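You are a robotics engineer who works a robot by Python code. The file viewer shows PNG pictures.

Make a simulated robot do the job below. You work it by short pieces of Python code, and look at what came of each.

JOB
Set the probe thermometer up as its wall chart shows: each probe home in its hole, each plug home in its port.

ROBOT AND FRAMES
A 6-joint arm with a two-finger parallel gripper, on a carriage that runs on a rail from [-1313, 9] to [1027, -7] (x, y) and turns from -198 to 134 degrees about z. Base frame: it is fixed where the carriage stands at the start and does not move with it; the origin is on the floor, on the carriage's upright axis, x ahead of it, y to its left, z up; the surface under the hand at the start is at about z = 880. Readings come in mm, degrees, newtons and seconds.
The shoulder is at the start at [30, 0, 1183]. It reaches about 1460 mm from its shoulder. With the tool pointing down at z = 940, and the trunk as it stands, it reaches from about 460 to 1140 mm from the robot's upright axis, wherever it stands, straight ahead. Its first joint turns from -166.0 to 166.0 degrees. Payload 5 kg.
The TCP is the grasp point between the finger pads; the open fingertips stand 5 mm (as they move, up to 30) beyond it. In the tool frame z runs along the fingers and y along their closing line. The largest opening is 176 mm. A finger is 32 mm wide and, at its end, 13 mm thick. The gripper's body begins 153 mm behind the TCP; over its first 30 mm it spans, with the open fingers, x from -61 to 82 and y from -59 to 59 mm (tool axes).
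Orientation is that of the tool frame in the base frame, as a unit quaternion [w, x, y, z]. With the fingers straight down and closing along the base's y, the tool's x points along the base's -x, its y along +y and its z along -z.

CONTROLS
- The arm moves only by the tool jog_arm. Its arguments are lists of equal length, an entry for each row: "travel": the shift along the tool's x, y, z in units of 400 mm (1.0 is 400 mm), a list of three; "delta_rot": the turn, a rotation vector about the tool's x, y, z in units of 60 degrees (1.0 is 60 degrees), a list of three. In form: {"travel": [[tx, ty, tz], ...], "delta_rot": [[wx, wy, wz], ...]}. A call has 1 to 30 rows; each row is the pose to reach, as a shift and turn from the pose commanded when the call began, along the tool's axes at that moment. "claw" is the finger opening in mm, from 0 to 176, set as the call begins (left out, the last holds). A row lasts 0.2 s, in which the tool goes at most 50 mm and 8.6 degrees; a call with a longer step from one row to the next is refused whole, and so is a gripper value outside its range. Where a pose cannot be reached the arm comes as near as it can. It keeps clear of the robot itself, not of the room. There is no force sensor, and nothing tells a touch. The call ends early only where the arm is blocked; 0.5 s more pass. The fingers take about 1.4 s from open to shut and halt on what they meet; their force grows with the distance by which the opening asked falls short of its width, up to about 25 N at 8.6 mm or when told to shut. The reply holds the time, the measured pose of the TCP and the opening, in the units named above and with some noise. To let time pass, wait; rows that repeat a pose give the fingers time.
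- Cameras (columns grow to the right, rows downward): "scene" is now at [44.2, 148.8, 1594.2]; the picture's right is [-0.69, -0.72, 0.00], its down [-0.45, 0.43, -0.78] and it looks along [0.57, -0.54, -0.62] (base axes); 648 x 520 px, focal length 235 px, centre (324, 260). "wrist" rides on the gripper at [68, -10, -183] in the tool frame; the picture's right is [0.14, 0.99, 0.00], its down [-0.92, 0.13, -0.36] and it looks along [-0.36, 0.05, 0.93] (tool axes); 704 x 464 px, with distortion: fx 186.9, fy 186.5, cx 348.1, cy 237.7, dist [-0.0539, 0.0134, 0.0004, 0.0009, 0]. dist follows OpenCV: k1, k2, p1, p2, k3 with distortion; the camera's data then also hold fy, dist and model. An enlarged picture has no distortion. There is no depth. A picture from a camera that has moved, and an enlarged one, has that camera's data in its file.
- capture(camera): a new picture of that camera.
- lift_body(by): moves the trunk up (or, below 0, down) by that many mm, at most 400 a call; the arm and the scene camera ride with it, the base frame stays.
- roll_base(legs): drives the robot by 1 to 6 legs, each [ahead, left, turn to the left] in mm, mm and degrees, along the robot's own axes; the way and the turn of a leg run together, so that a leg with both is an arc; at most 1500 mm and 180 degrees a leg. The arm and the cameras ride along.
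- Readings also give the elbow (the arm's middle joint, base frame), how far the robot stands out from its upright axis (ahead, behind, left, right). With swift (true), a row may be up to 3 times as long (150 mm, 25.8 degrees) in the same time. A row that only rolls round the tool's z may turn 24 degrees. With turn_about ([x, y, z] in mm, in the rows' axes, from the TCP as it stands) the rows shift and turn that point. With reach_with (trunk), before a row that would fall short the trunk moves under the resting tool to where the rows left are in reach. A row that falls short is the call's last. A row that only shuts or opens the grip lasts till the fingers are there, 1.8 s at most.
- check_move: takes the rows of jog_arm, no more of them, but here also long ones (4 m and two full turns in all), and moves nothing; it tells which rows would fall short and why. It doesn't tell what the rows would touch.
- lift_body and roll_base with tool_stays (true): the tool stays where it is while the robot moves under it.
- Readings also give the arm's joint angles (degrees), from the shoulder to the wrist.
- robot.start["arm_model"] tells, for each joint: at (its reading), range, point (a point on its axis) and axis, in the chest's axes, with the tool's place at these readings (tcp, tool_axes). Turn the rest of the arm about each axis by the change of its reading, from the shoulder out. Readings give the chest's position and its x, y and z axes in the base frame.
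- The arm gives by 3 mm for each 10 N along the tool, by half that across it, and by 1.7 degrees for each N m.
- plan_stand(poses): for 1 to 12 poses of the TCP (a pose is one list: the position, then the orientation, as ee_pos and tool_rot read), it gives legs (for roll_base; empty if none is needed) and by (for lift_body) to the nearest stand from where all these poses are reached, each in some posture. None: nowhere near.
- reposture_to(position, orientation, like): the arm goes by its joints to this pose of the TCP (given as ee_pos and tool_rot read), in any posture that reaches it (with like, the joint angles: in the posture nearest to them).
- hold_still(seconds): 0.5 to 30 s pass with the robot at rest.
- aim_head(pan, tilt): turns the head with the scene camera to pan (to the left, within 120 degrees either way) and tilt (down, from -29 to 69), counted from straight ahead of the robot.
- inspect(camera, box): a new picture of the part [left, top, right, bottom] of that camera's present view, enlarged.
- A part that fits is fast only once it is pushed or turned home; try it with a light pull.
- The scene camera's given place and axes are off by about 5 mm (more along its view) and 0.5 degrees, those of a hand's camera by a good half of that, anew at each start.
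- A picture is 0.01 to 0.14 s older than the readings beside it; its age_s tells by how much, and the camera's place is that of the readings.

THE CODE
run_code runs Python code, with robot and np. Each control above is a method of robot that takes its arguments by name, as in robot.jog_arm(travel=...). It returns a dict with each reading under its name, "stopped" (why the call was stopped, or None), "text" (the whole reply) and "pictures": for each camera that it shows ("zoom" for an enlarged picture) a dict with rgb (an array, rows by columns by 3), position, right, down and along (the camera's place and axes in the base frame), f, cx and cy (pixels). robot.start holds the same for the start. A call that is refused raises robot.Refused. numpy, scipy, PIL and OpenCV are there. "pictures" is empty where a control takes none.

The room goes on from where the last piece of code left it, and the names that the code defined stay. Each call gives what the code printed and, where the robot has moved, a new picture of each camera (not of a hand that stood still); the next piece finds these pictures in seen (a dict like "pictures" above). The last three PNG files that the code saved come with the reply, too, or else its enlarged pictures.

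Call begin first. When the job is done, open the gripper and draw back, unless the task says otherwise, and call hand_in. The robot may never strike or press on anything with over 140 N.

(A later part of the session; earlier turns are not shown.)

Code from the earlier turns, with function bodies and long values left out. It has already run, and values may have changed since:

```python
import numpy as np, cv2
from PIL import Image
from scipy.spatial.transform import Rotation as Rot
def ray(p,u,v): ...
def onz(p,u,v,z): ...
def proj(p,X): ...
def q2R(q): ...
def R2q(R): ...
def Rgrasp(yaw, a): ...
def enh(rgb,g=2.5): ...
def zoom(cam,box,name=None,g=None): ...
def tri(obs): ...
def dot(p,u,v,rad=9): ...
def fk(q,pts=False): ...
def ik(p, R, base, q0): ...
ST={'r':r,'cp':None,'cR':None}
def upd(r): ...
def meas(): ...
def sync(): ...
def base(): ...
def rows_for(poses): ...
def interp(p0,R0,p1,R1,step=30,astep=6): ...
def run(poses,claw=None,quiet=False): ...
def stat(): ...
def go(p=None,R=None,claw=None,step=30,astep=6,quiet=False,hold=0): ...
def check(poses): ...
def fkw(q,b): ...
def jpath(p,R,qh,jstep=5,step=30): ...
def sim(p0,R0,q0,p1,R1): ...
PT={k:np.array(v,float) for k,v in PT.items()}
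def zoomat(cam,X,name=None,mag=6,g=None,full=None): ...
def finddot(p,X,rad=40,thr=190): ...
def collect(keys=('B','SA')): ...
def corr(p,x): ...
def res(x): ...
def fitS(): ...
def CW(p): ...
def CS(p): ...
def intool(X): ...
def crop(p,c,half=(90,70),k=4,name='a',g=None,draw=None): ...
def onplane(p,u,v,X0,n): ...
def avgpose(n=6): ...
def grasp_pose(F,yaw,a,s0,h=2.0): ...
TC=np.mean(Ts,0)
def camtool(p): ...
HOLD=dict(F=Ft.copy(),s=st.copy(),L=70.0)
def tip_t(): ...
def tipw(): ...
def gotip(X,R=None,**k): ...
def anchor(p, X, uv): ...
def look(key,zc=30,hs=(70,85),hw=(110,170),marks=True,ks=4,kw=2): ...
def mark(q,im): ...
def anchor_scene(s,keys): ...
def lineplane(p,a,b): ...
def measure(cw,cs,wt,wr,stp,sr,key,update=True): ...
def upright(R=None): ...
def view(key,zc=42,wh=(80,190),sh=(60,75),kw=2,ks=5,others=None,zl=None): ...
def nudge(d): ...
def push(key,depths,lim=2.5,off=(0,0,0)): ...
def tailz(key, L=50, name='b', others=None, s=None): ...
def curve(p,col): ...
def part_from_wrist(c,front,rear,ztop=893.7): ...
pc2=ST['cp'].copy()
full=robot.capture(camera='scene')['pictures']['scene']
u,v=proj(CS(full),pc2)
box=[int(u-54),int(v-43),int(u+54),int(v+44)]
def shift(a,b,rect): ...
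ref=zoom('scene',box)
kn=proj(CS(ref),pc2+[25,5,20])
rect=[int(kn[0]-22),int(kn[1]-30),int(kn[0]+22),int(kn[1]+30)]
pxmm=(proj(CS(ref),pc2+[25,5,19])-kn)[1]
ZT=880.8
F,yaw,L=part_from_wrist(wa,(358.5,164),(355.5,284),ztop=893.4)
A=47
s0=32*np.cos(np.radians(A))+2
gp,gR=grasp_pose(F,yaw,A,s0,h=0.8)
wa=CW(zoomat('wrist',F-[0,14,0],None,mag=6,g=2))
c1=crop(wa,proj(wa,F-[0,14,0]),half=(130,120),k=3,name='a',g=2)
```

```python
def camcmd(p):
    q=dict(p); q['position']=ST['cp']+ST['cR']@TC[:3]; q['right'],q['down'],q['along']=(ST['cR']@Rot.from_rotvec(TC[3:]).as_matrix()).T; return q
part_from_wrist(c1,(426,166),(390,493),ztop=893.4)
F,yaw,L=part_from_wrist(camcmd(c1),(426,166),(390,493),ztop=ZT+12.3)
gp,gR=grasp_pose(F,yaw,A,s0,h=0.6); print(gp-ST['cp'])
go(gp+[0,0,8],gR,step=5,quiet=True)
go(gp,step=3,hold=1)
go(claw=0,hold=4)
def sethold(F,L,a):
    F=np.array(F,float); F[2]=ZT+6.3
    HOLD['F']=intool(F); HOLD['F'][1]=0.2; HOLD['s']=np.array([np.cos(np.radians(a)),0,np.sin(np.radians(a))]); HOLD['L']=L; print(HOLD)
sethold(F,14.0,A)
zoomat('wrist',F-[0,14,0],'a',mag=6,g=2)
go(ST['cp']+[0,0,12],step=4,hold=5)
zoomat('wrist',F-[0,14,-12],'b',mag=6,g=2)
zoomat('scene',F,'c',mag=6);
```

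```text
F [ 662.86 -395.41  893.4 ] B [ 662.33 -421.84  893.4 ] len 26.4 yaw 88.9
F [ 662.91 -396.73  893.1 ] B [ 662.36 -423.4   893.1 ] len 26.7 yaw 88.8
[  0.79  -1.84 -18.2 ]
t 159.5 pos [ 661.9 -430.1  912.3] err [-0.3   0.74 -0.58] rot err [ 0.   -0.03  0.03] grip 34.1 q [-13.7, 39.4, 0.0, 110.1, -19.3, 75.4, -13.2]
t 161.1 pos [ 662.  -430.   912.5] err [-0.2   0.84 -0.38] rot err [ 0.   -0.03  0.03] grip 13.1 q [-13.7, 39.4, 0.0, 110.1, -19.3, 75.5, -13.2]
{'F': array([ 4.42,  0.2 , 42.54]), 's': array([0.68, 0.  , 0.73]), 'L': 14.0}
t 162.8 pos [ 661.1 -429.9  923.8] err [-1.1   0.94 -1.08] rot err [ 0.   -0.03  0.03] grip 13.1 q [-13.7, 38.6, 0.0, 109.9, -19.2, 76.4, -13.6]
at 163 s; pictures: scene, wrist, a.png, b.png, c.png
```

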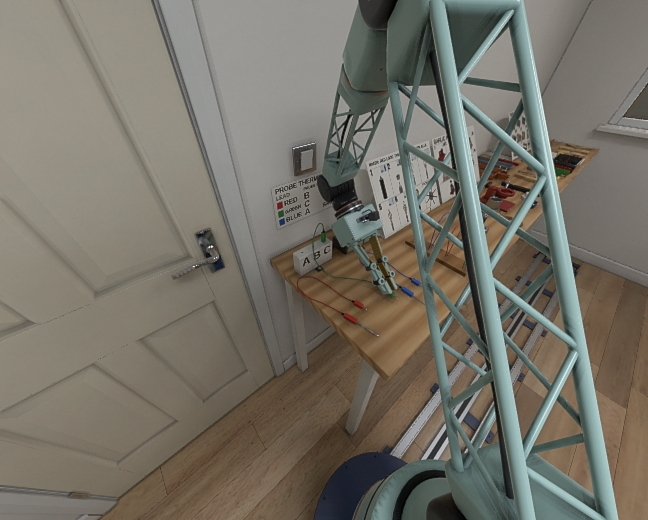

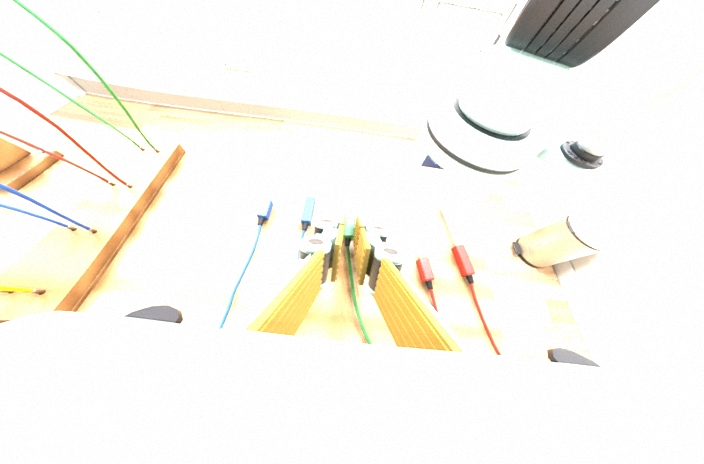

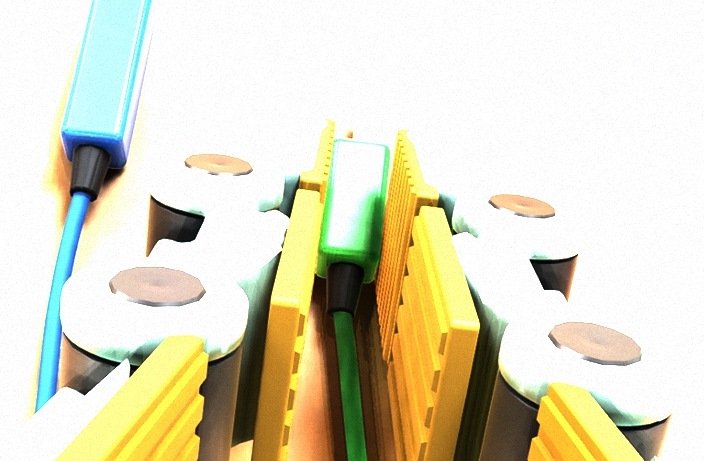

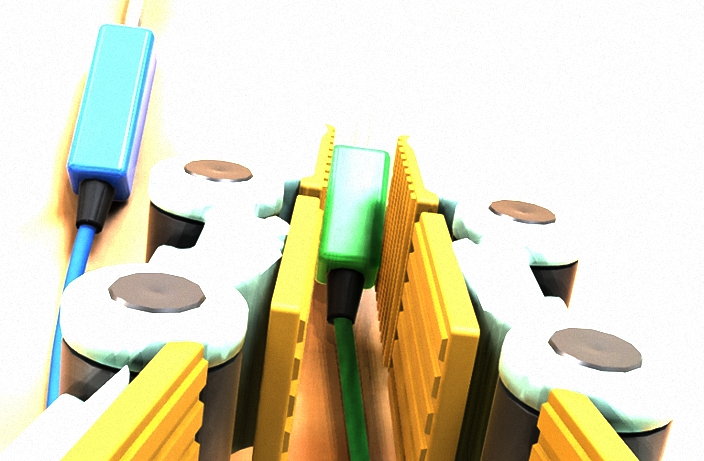

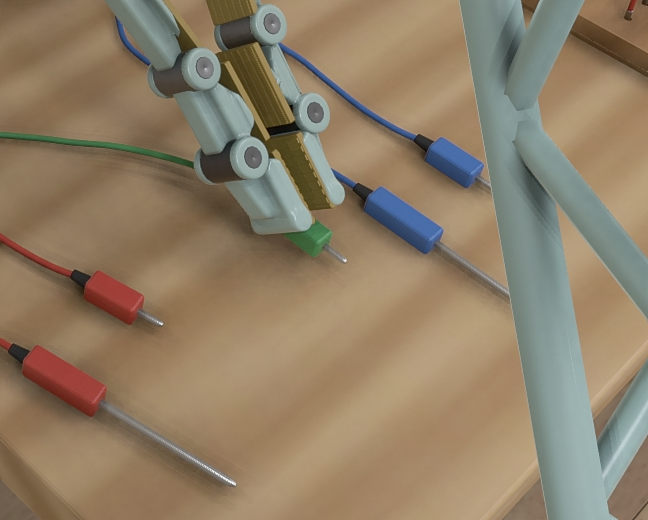

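```python
go((650,-460,990),Rgrasp(98,10),step=12,astep=4,quiet=True)
go((620,-540,1020),Rgrasp(100,A-90),step=12,astep=3,hold=1)
zoomat('scene',(680,-600,970),'a',mag=3)
gotip(PT['CH']+[0,50,35],step=8,hold=1)
zoomat('scene',(680,-620,970),'b',mag=3)
gotip(PT['CH']+[0,0,14],step=6,hold=2)
zoomat('scene',(680,-640,970),'c',mag=3);
```

```text
t 169.2 pos [ 620.8 -538.9 1021.5] err [0.8 1.1 1.5] rot err [-0.06  0.17 -0.04] grip 13.1 q [14.0, 17.0, 0.0, 134.6, 81.7, 38.4, -136.6]
t 171.4 pos [ 592.3 -596.7 1009.2] err [-0.57  0.41 -0.69] rot err [0.1  0.09 0.17] grip 13.1 q [10.7, 21.2, 0.0, 128.6, 81.8, 37.1, -133.3]
t 173.9 pos [ 592.5 -647.3  988.8] err [-0.37 -0.19 -0.09] rot err [0.09 0.24 0.11] grip 13.1 q [7.0, 24.8, 0.0, 125.5, 85.5, 35.2, -133.8]
at 174 s; pictures: scene, wrist, a.png, b.png, c.png
```

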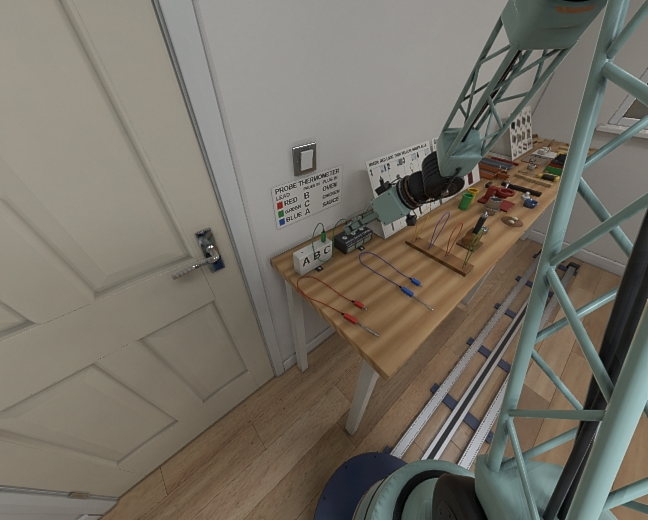

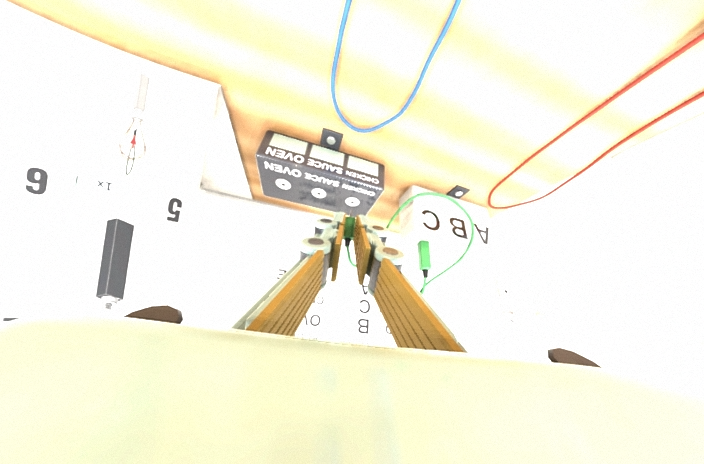

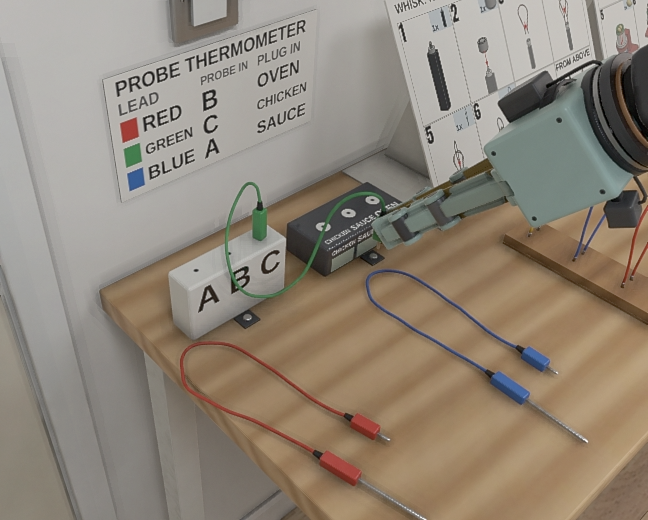

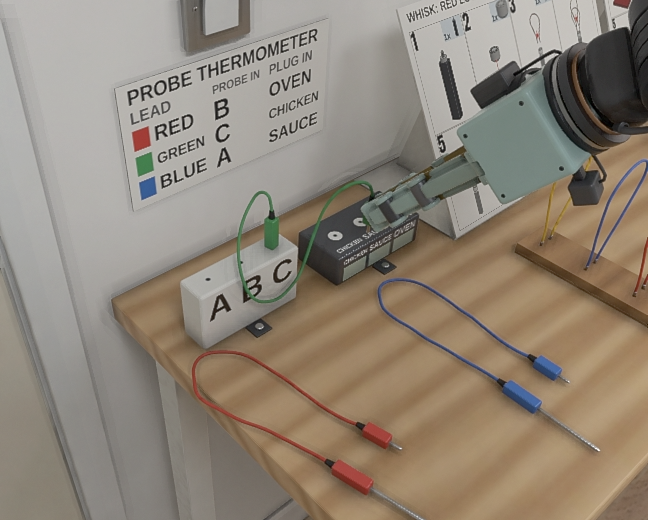

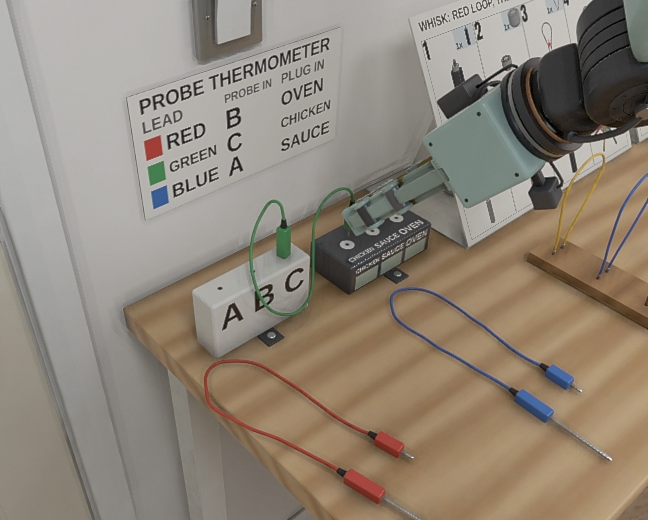

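```python
cw,cs=view('CH',18,wh=(80,100),sh=(45,45),kw=4,ks=8,others=['A','CH'])
```

```text
wrist shift [-1.57  0.57]
scene shift [[0.07, 0.2], [0.13, 0.14]]
tip [331.31 344.25] root [307.03 560.18] hole [354.39 139.09]
tip [368.01 412.39] root [379.83 263.06] hole [356.44 558.51]
at 174 s; pictures: a.png, b.png
```

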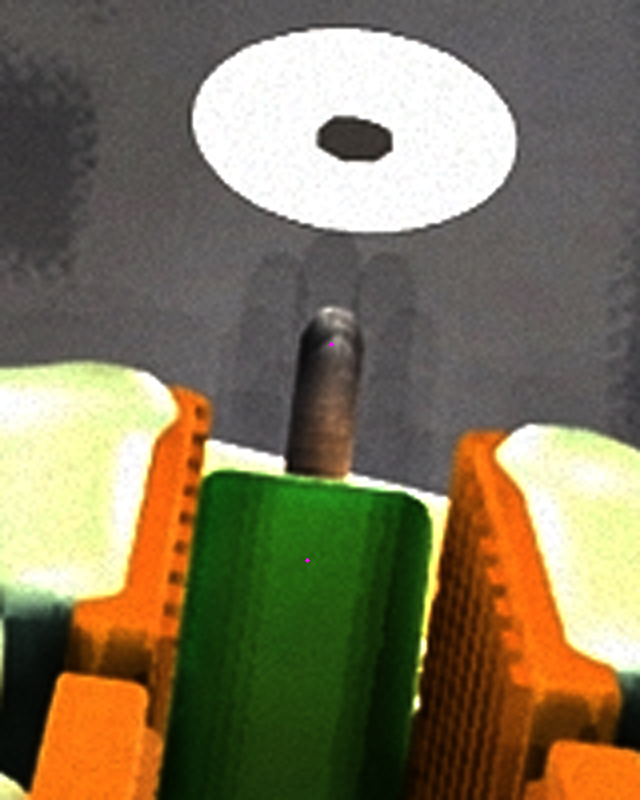

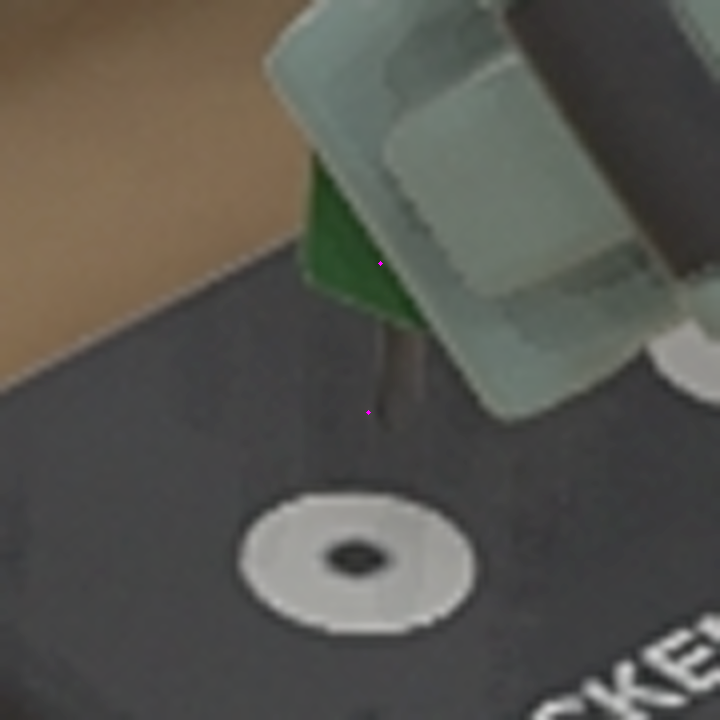

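```python
measure(cw,cs,(336,311),(318,470),(396,432),(404,330),'CH',update=False)
T,e=tri([(cw,336,311),(cs,396,432)]); nudge(T-tipw())
gotip(PT['CH']+[0,0,3],step=4,hold=2)
cw,cs=view('CH',10,wh=(80,100),sh=(40,40),kw=4,ks=8,others=['A'])
im=cs['rgb'].astype(float); Image.fromarray(np.clip((im-30)*1.8,0,255).astype(np.uint8)).save('b.png')
```

```text
tip-hole [-0.5   2.57 13.46] [0.11, 0.11] vs model [-0.5   2.57 -0.54] lean deg (x,y of tip dir) [-0.    0.18]
t 175.0 pos [ 593.  -648.5  979. ] err [-0.37  1.18  0.57] rot err [0.09 0.24 0.11] grip 13.1 q [6.7, 25.6, 0.0, 125.8, 87.3, 35.0, -135.8]
wrist shift [0.25 4.27]
scene shift [[-0.07, 0.12]]
tip [334.42 296.25] root [309.33 512.13] hole [339.63 251.42]
tip [318.   400.69] root [329.63 253.88] hole [315.54 431.74]
at 175 s; pictures: scene, wrist, a.png, b.png
```

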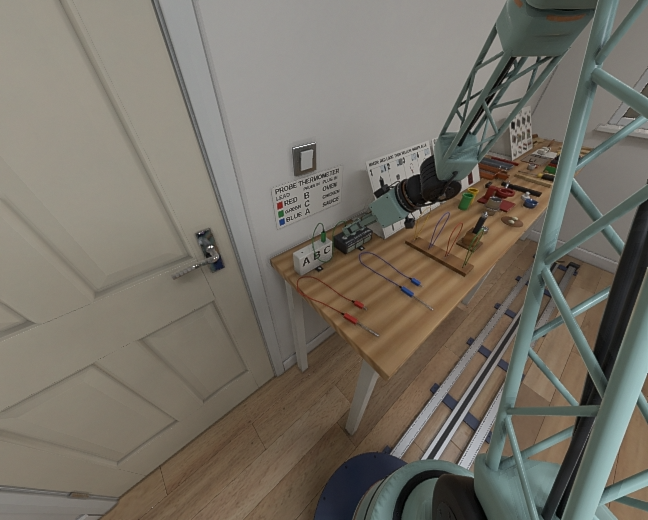

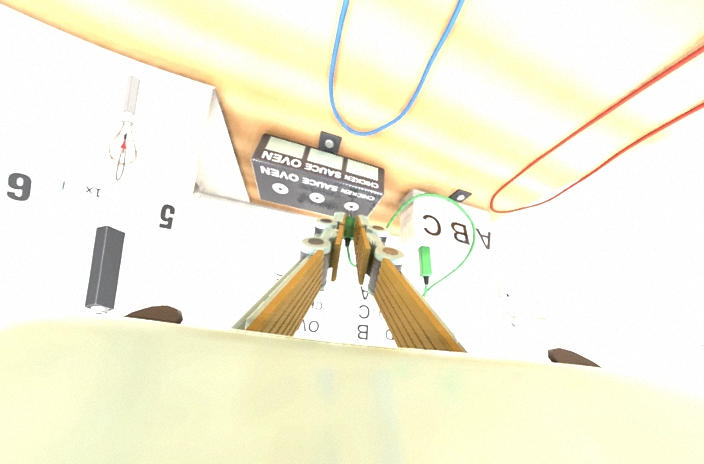

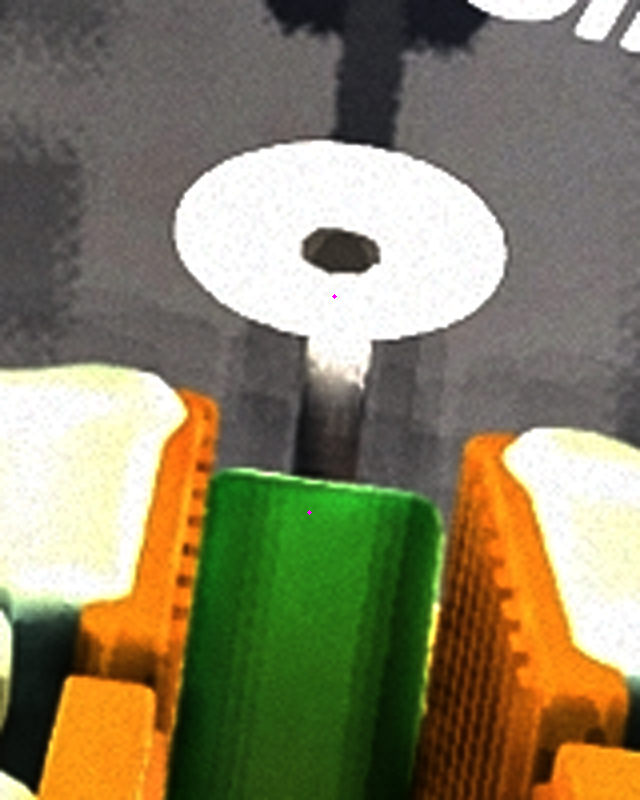

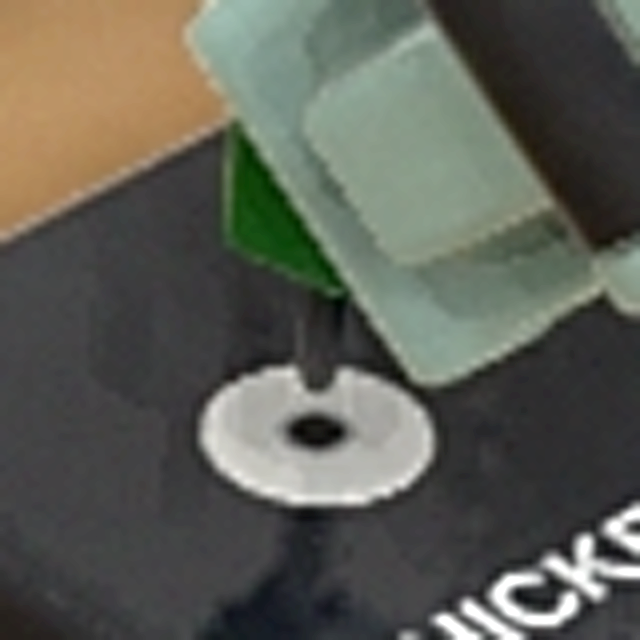

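```python
T,e=tri([(cw,343.5,308),(cs,318,393)]); print(T-PT['CH'],e); nudge(T-tipw())
gotip(PT['CH']+[0,0,2],step=3,quiet=True)
push('CH',[0,2,4,6],lim=3.5)
cw,cs=view('CH',10,wh=(80,100),sh=(40,40),kw=4,ks=8,others=['A'])
```

```text
[0.45 0.4  4.04] [0.12, 0.12]
depth 0 tcp err [0.78 0.07 0.11] tip err [0.62 0.15 0.06] rot [0.09 0.24 0.11] 12.6
depth 2 tcp err [-0.32  1.17  0.11] tip err [-0.48  1.25  0.06] rot [0.09 0.24 0.11] 12.6
depth 4 tcp err [-0.02  0.87  1.11] tip err [-0.26  0.88  1.08] rot [ 0.01  0.25 -0.07] 12.6
depth 6 tcp err [-0.62  0.67  0.41] tip err [-0.56  0.84  0.34] rot [0.18 0.02 0.2 ] 12.6
wrist shift [-0.85  2.62]
scene shift [[-0.04, 0.12]]
tip [349.34 151.94] root [325.72 369.67] hole [339.37 243.86]
tip [311.32 492.05] root [322.8  347.27] hole [316.21 430.39]
at 178 s; pictures: scene, wrist, a.png, b.png
```

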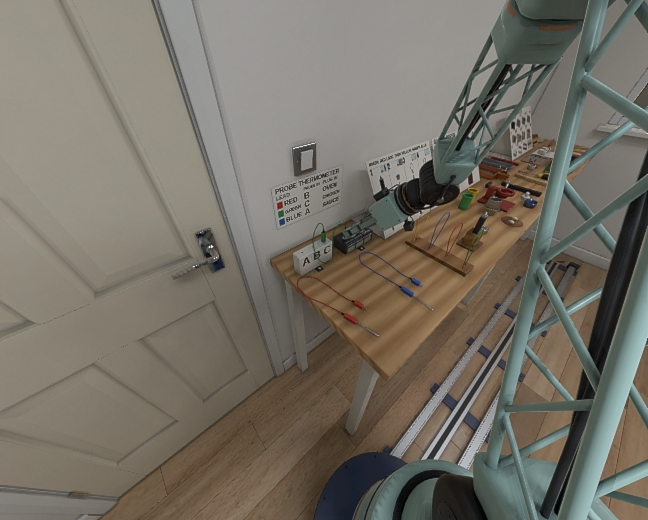

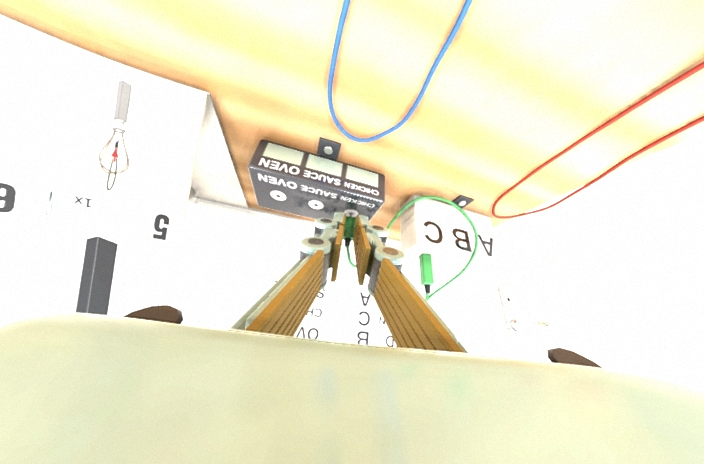

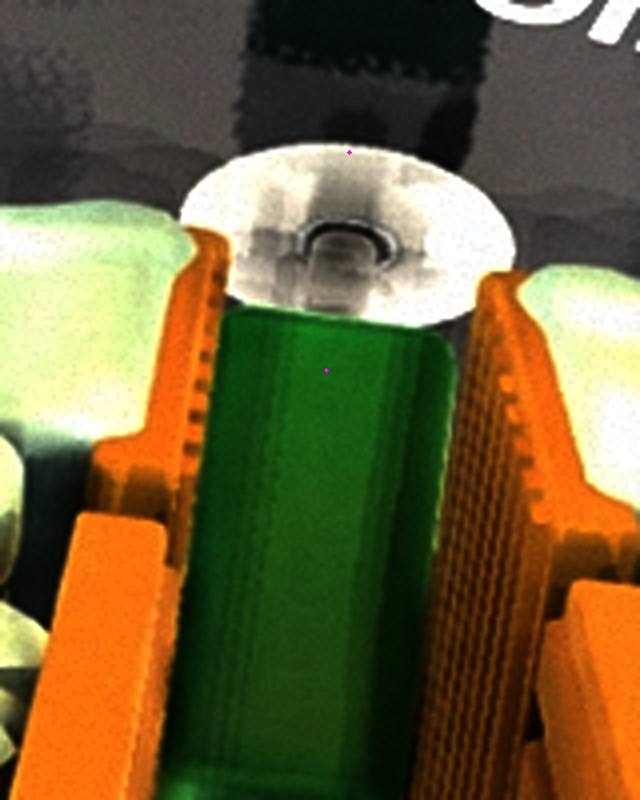

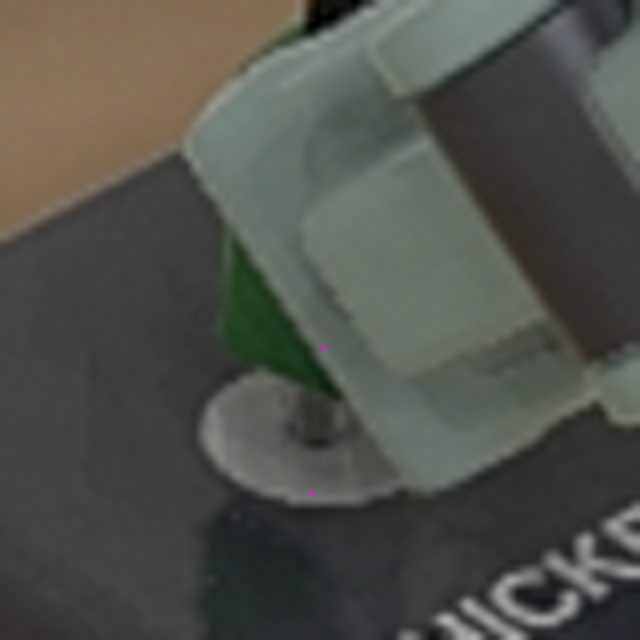

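```python
def trace(key,depths,lim=4.5,Ltop=38):
    # push and follow the finger's true travel in the head camera
    full=robot.capture(camera='scene')['pictures']['scene']; u,v=proj(CS(full),PT[key]+[0,0,25]); box=[int(u-54),int(v-43),int(u+54),int(v+44)]
    prev=zoom('scene',box); d0=PT[key][2]-tipw()[2]; tot=d0
    for d in depths:
        K=ST['cp']+ST['cR']@np.array([0,22,5.]); kn=proj(CS(prev),K); rect=[int(kn[0]-14),int(kn[1]-14),int(kn[0]+14),int(kn[1]+14)]; pxmm=(proj(CS(prev),K-[0,0,1])-kn)[1]
        gotip(PT[key]+[0,0,-d],step=3,quiet=True)
        z_=zoom('scene',box); sh=shift(prev['rgb'],z_['rgb'],rect); tot+=sh[1]/pxmm; prev=z_
        p,R=meas(); print('cmd',d,'seen',round(tot,1),'read err',p-ST['cp'],'rot',np.degrees(Rot.from_matrix(R@ST['cR'].T).as_rotvec()),ST['r']['gripper_width'])
        if ST['r']['stopped'] or d-tot>lim: break
trace('CH',[8,10,12,14,16,18,20])
cw,cs=view('CH',16,wh=(80,100),sh=(45,45),kw=4,ks=8,others=['A'])
```

```text
cmd 8 seen 7.4 read err [-0.42  1.47  0.71] rot [ 0.08  0.33 -0.1 ] 12.6
cmd 10 seen 8.8 read err [0.18 0.77 2.71] rot [-0.09  0.47 -0.16] 12.6
cmd 12 seen 9.7 read err [-0.32  0.47  2.61] rot [-0.25  0.33 -0.03] 12.6
cmd 14 seen 12.2 read err [-0.22  0.97  1.61] rot [-0.49  0.06 -0.01] 12.6
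cmd 16 seen 13.5 read err [-0.22  1.67  3.11] rot [-0.34  0.07 -0.01] 12.6
cmd 18 seen 14.2 read err [-0.32  1.47  4.41] rot [-0.41  0.05  0.17] 12.6
cmd 20 seen 14.3 read err [-0.42  1.77  6.21] rot [-0.74 -0.01  0.09] 12.6
no wrist anchor
scene shift [[-0.12, -0.03]]
tip [ 388.58 -177.05] root [364.48  39.02] hole [353.77 135.01]
tip [338.84 740.74] root [350.05 599.12] hole [354.92 537.5 ]
at 181 s; pictures: scene, wrist, a.png, b.png
```

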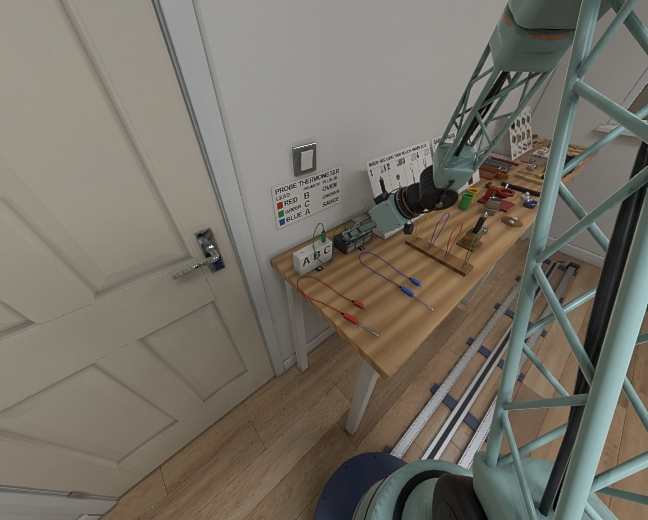

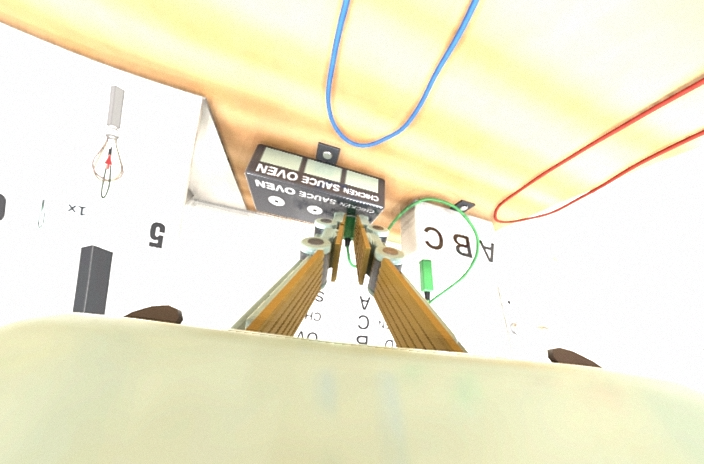

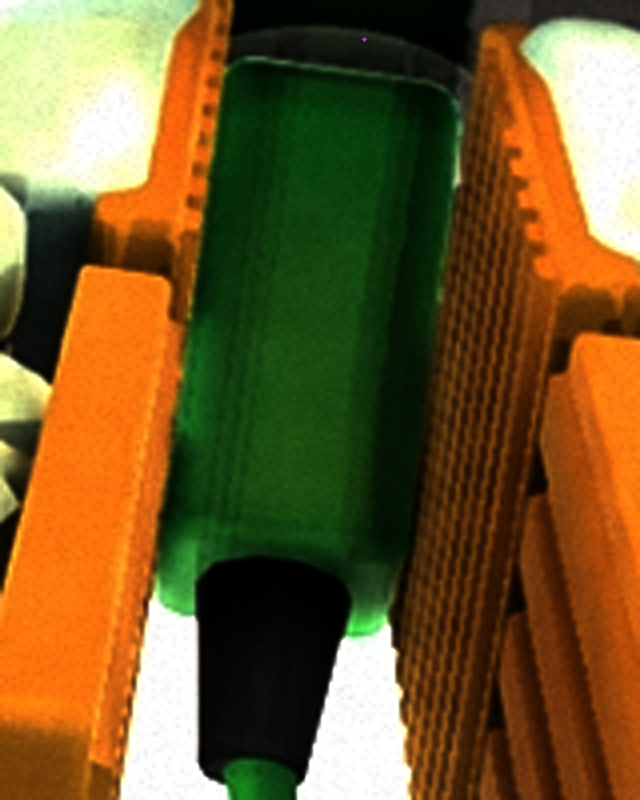

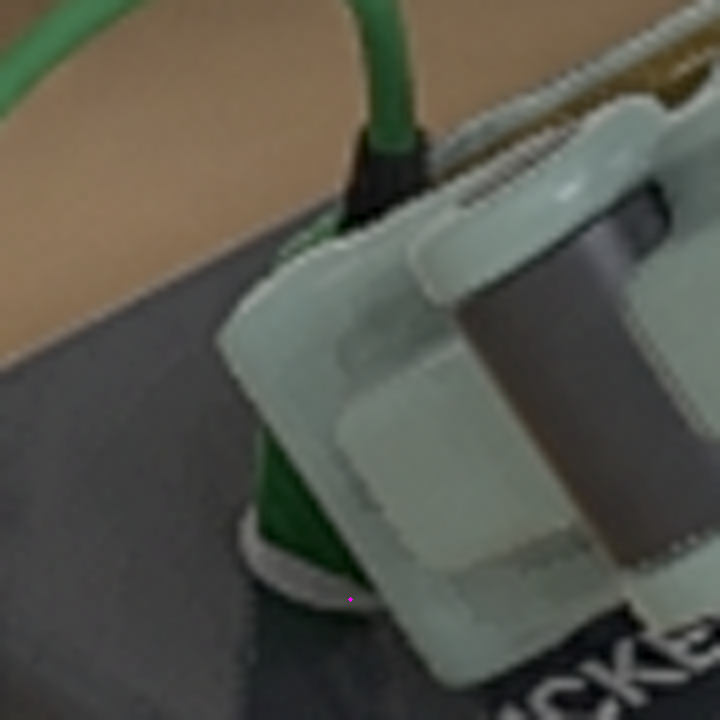

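```python
trace('CH',[15,13,15.5])
go(claw=28,hold=3)
go(ST['cp']-ST['cR'][:,2]*50,step=8,quiet=True)
go(ST['cp']+[-30,40,60],step=15,hold=1)
tailz('CH',L=38,name='a',others=['A','SA'])
zoomat('scene',(690,-640,950),'b',mag=5)
zoomat('wrist',(720,-660,960),'c',mag=4,g=2);
```

```text
cmd 15 seen 19.8 read err [-0.32  1.47  1.41] rot [-0.24  0.18  0.03] 12.6
cmd 13 seen 19.5 read err [-0.42  1.17 -0.39] rot [-0.    0.04  0.28] 12.6
cmd 15.5 seen 20.0 read err [-0.32  1.47  2.01] rot [-0.24  0.12 -0.12] 12.6
t 183.9 pos [ 591.3 -648.5  957.1] err [-1.62  1.57 -1.79] rot err [-0.15 -0.04  0.12] grip 28.1 q [6.9, 27.6, 0.0, 126.2, 90.5, 35.4, -139.9]
t 187.4 pos [ 557.  -575.3 1055.4] err [ 0.    1.19 -0.06] rot err [-0.15 -0.04  0.12] grip 28.1 q [14.8, 18.8, 0.0, 124.4, 71.3, 41.2, -124.0]
scene shift [[-0.01, -0.06], [0.17, -0.14]]
at 187 s; pictures: scene, wrist, a.png, b.png, c.png
```

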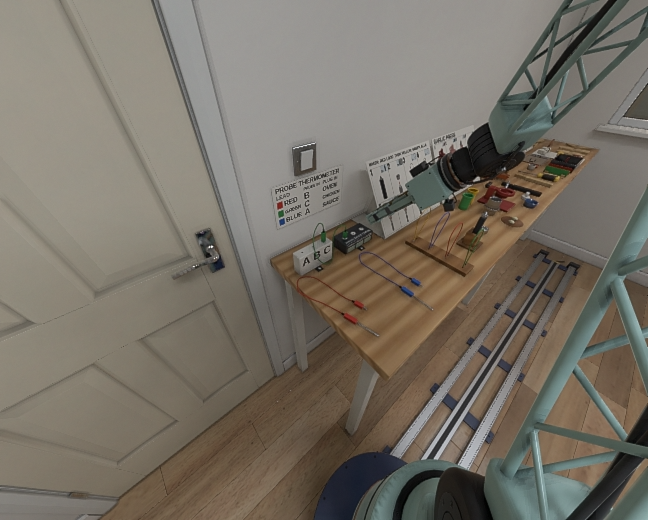

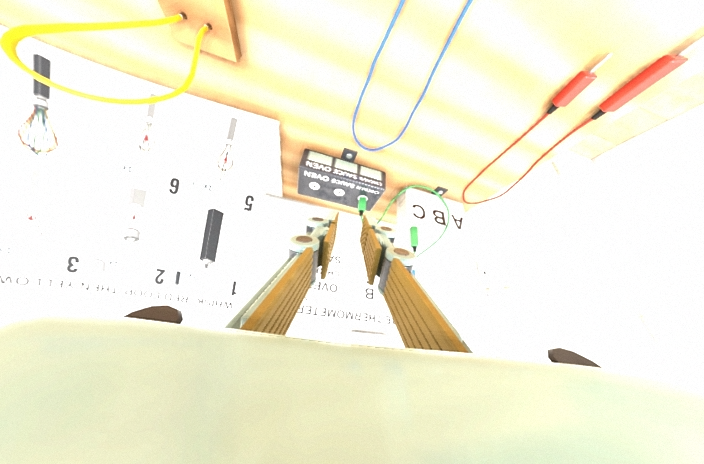

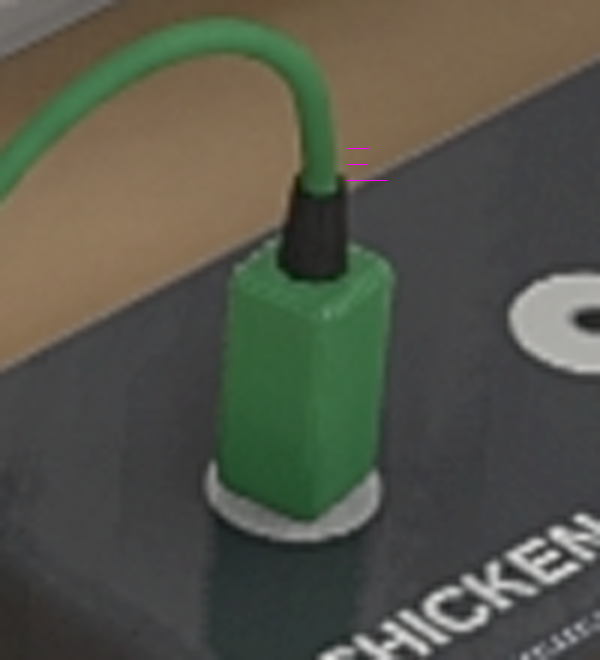

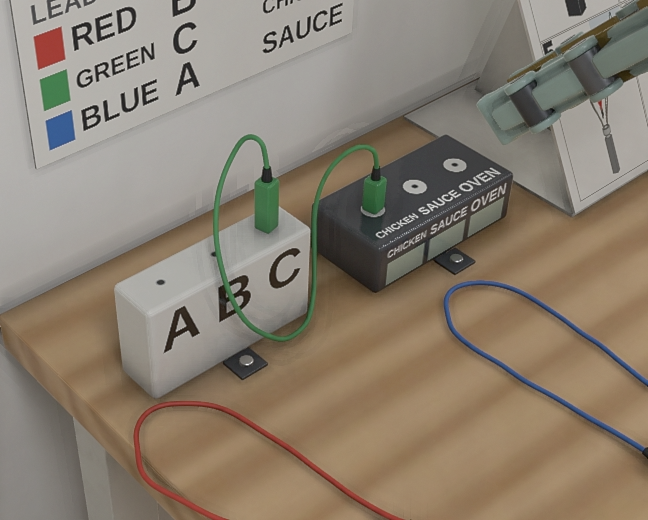

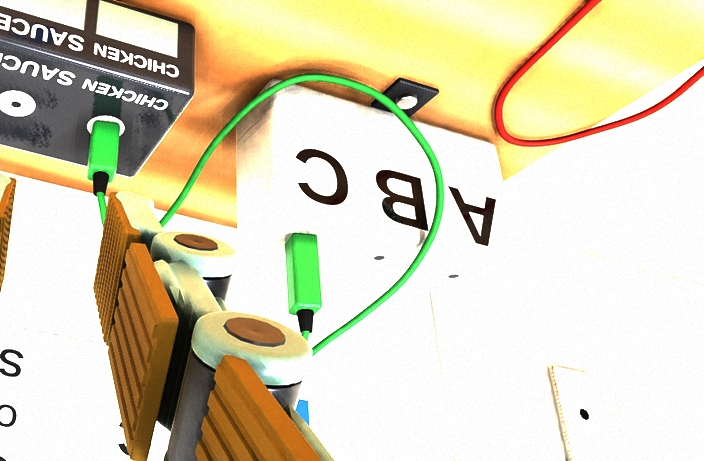

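```python
from scipy.ndimage import label
sL=CS(zoomat('scene',(690,-660,970),None,mag=6))
go((720,-560,1100),Rgrasp(103,-35),claw=70,step=20,astep=4,hold=1)
wL=CW(zoomat('wrist',(720,-660,975),'a',mag=3.5,g=2))
Image.fromarray(enh(sL['rgb'],0.75)).save('b.png')
```

```text
t 189.9 pos [ 719.6 -558.3 1099.2] err [-0.4  1.7 -0.8] rot err [0.02 0.2  0.05] grip 70.6 q [1.2, 6.0, 0.0, 131.7, 56.6, 34.0, -101.0]
at 190 s; pictures: scene, wrist, a.png, b.png
```

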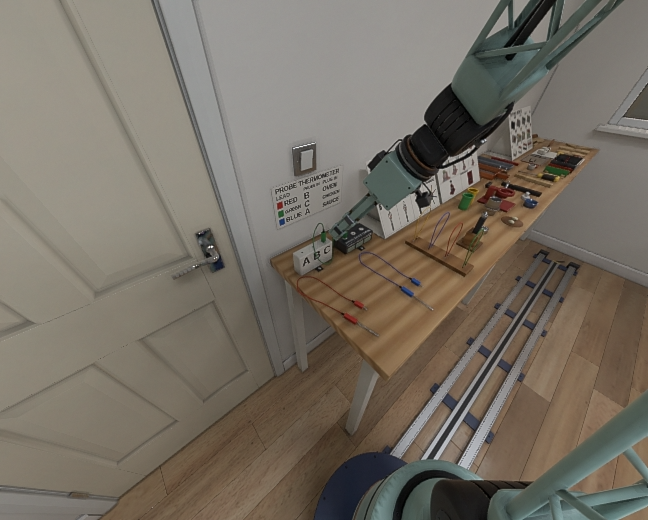

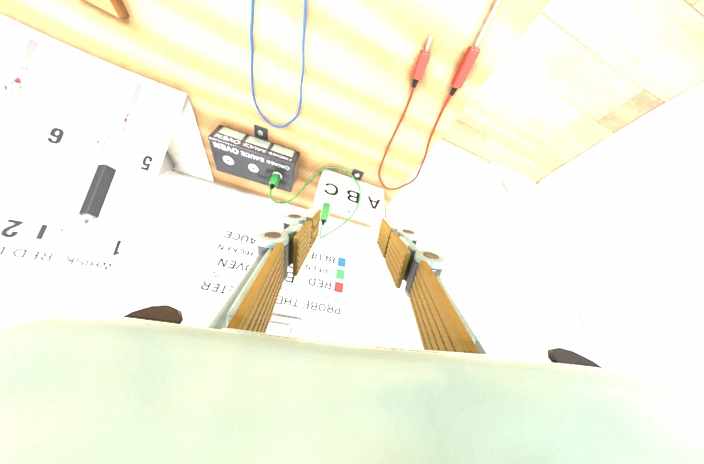

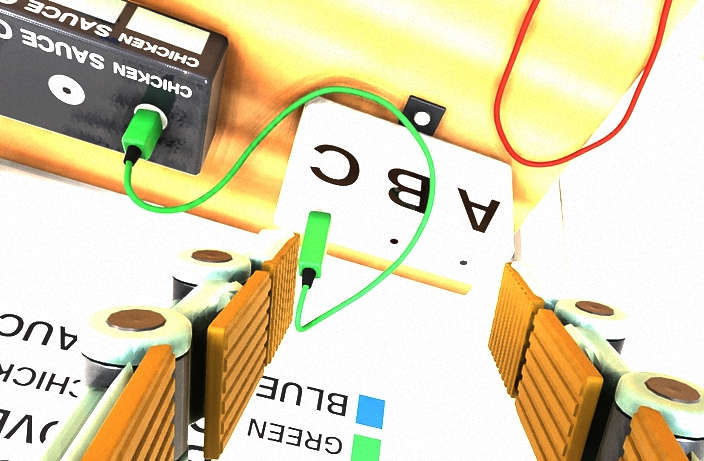

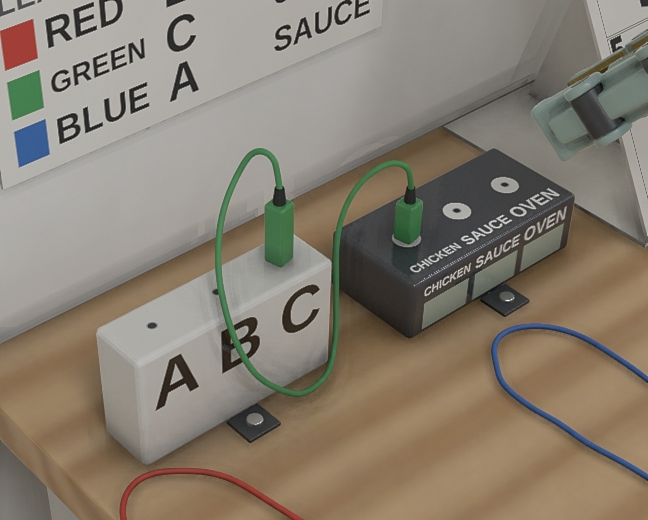

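```python
def lead3d(w,s,wpts,col,zr=(880,1080)):
    ms=curve(s,col)
    for u,v in wpts:
        hit=[]
        for zz in np.arange(*zr,0.5):
            a,b_=proj(s,onz(w,u,v,zz))
            if 0<=a<647 and 0<=b_<519 and ms[int(round(b_)),int(round(a))]: hit.append(zz)
        grp=np.split(np.array(hit),np.where(np.diff(hit)>1.1)[0]+1) if hit else []
        print((u,v),[np.round(onz(w,u,v,g.mean())).tolist() for g in grp])
lead3d(wL,sL,[(301,328),(330,311),(360,293),(390,270),(412,246),(426,220),(433,185),(428,150),(410,120),(380,99),(335,89),(290,108),(250,151),(210,192),(160,209)],'g')
```

```text
(301, 328) [[705.0, -689.0, 1027.0]]
(330, 311) [[720.0, -694.0, 1008.0], [714.0, -660.0, 1032.0]]
(360, 293) [[733.0, -686.0, 996.0], [726.0, -653.0, 1022.0], [713.0, -590.0, 1070.0], [711.0, -578.0, 1078.0]]
(390, 270) [[746.0, -673.0, 984.0], [736.0, -634.0, 1017.0], [726.0, -597.0, 1049.0], [716.0, -563.0, 1078.0]]
(412, 246) [[754.0, -661.0, 973.0], [743.0, -624.0, 1007.0], [733.0, -594.0, 1036.0], [722.0, -558.0, 1069.0]]
(426, 220) [[758.0, -650.0, 960.0], [737.0, -590.0, 1022.0], [725.0, -554.0, 1059.0]]
(433, 185) [[757.0, -640.0, 943.0], [738.0, -587.0, 1003.0]]
(428, 150) [[749.0, -632.0, 926.0], [735.0, -590.0, 979.0]]
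(410, 120) [[735.0, -627.0, 912.0], [728.0, -600.0, 948.0]]
(380, 99) [[716.0, -626.0, 905.0]]
(335, 89) [[692.0, -644.0, 885.0]]
(290, 108) [[669.0, -659.0, 896.0]]
(250, 151) [[653.0, -676.0, 924.0], [658.0, -613.0, 991.0]]
(210, 192) [[630.0, -754.0, 892.0], [638.0, -689.0, 952.0]]
(160, 209) [[617.0, -685.0, 978.0], [619.0, -676.0, 986.0], [622.0, -660.0, 999.0]]
at 190 s; pictures: none, as the robot has not moved
```

```python
print(onz(sL,133,361,961.5),onz(sL,331,260,961.5),onz(sL,96,328,961.5),onz(sL,148,466,881.3))
R0=Rgrasp(103,-50); P=np.array([752,-634,932.])
go(P-R0[:,2]*(24+55)+[0,0,25],R0,claw=22,step=15,astep=4,quiet=True)
go(P-R0[:,2]*(24+35),step=10,hold=1)
wL=CW(zoomat('wrist',P,'a',mag=5,g=2)); sL=CS(zoomat('scene',P,'b',mag=6)); print(proj(wL,P),proj(sL,P))
```

```text
[ 817.03 -656.94  961.5 ] [ 679.67 -653.26  961.5 ] [ 816.24 -691.47  961.5 ] [ 814.07 -655.73  881.3 ]
t 193.0 pos [ 741.8 -589.3  968.2] err [-0.03  0.66 -1.72] rot err [0.21 0.17 0.2 ] grip 22.6 q [3.3, 22.3, 0.0, 145.1, 112.4, 43.9, -164.7]
[356.41 225.51] [310.2  250.94]
at 193 s; pictures: scene, wrist, a.png, b.png
```

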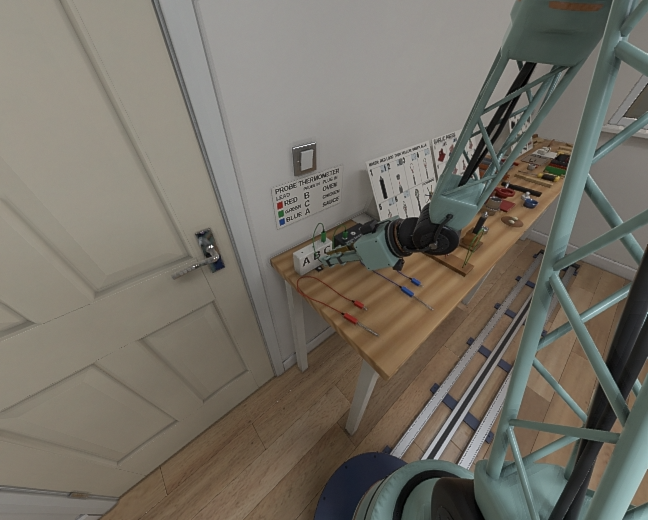

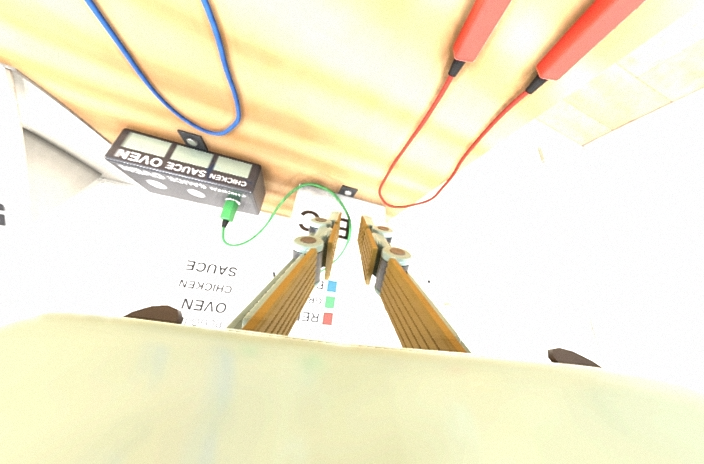

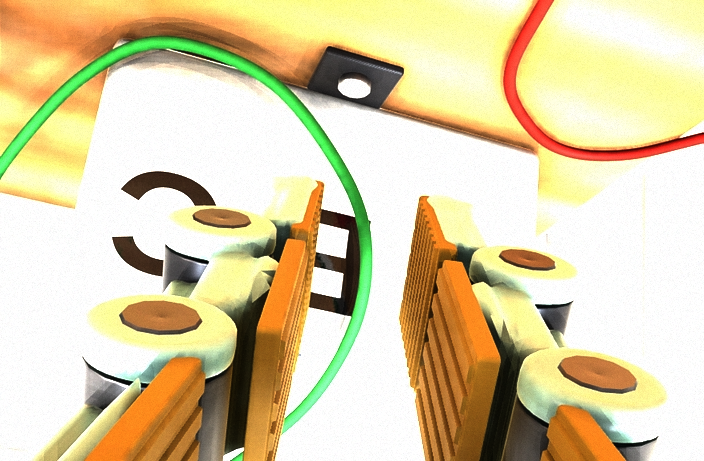

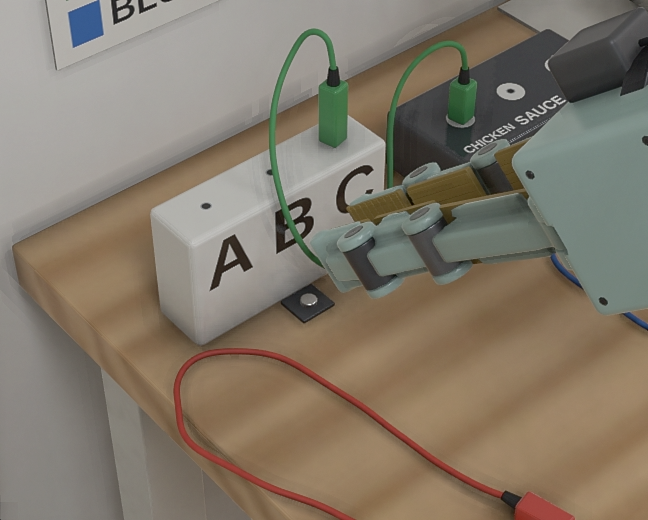

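```python
go(P-R0[:,2]*24+[1,0,0],step=6,hold=1)
go(claw=1.0,hold=3)
zoomat('wrist',P,'a',mag=5,g=2)
go(ST['cp']+[-12,22,6],step=6,quiet=True)
zoomat('scene',(700,-640,950),'b',mag=5)
go(ST['cp']+[-75,12,-2],step=8,hold=2)
zoomat('scene',(700,-640,950),'c',mag=5);
```

```text
t 194.6 pos [ 747.8 -617.3  945.6] err [-1.06 -1.21 -1.83] rot err [0.21 0.17 0.2 ] grip 22.6 q [0.4, 25.4, 0.0, 143.9, 117.4, 44.2, -167.7]
t 195.9 pos [ 747.9 -617.3  945.6] err [-0.96 -1.21 -1.83] rot err [0.21 0.17 0.2 ] grip 2.6 q [0.4, 25.4, 0.0, 143.9, 117.4, 44.2, -167.8]
t 199.7 pos [ 660.3 -581.2  951. ] err [-1.56  0.89 -0.43] rot err [0.25 0.14 0.11] grip 2.6 q [10.8, 26.3, 0.0, 139.2, 102.7, 45.0, -161.4]
at 200 s; pictures: scene, wrist, a.png, b.png, c.png
```

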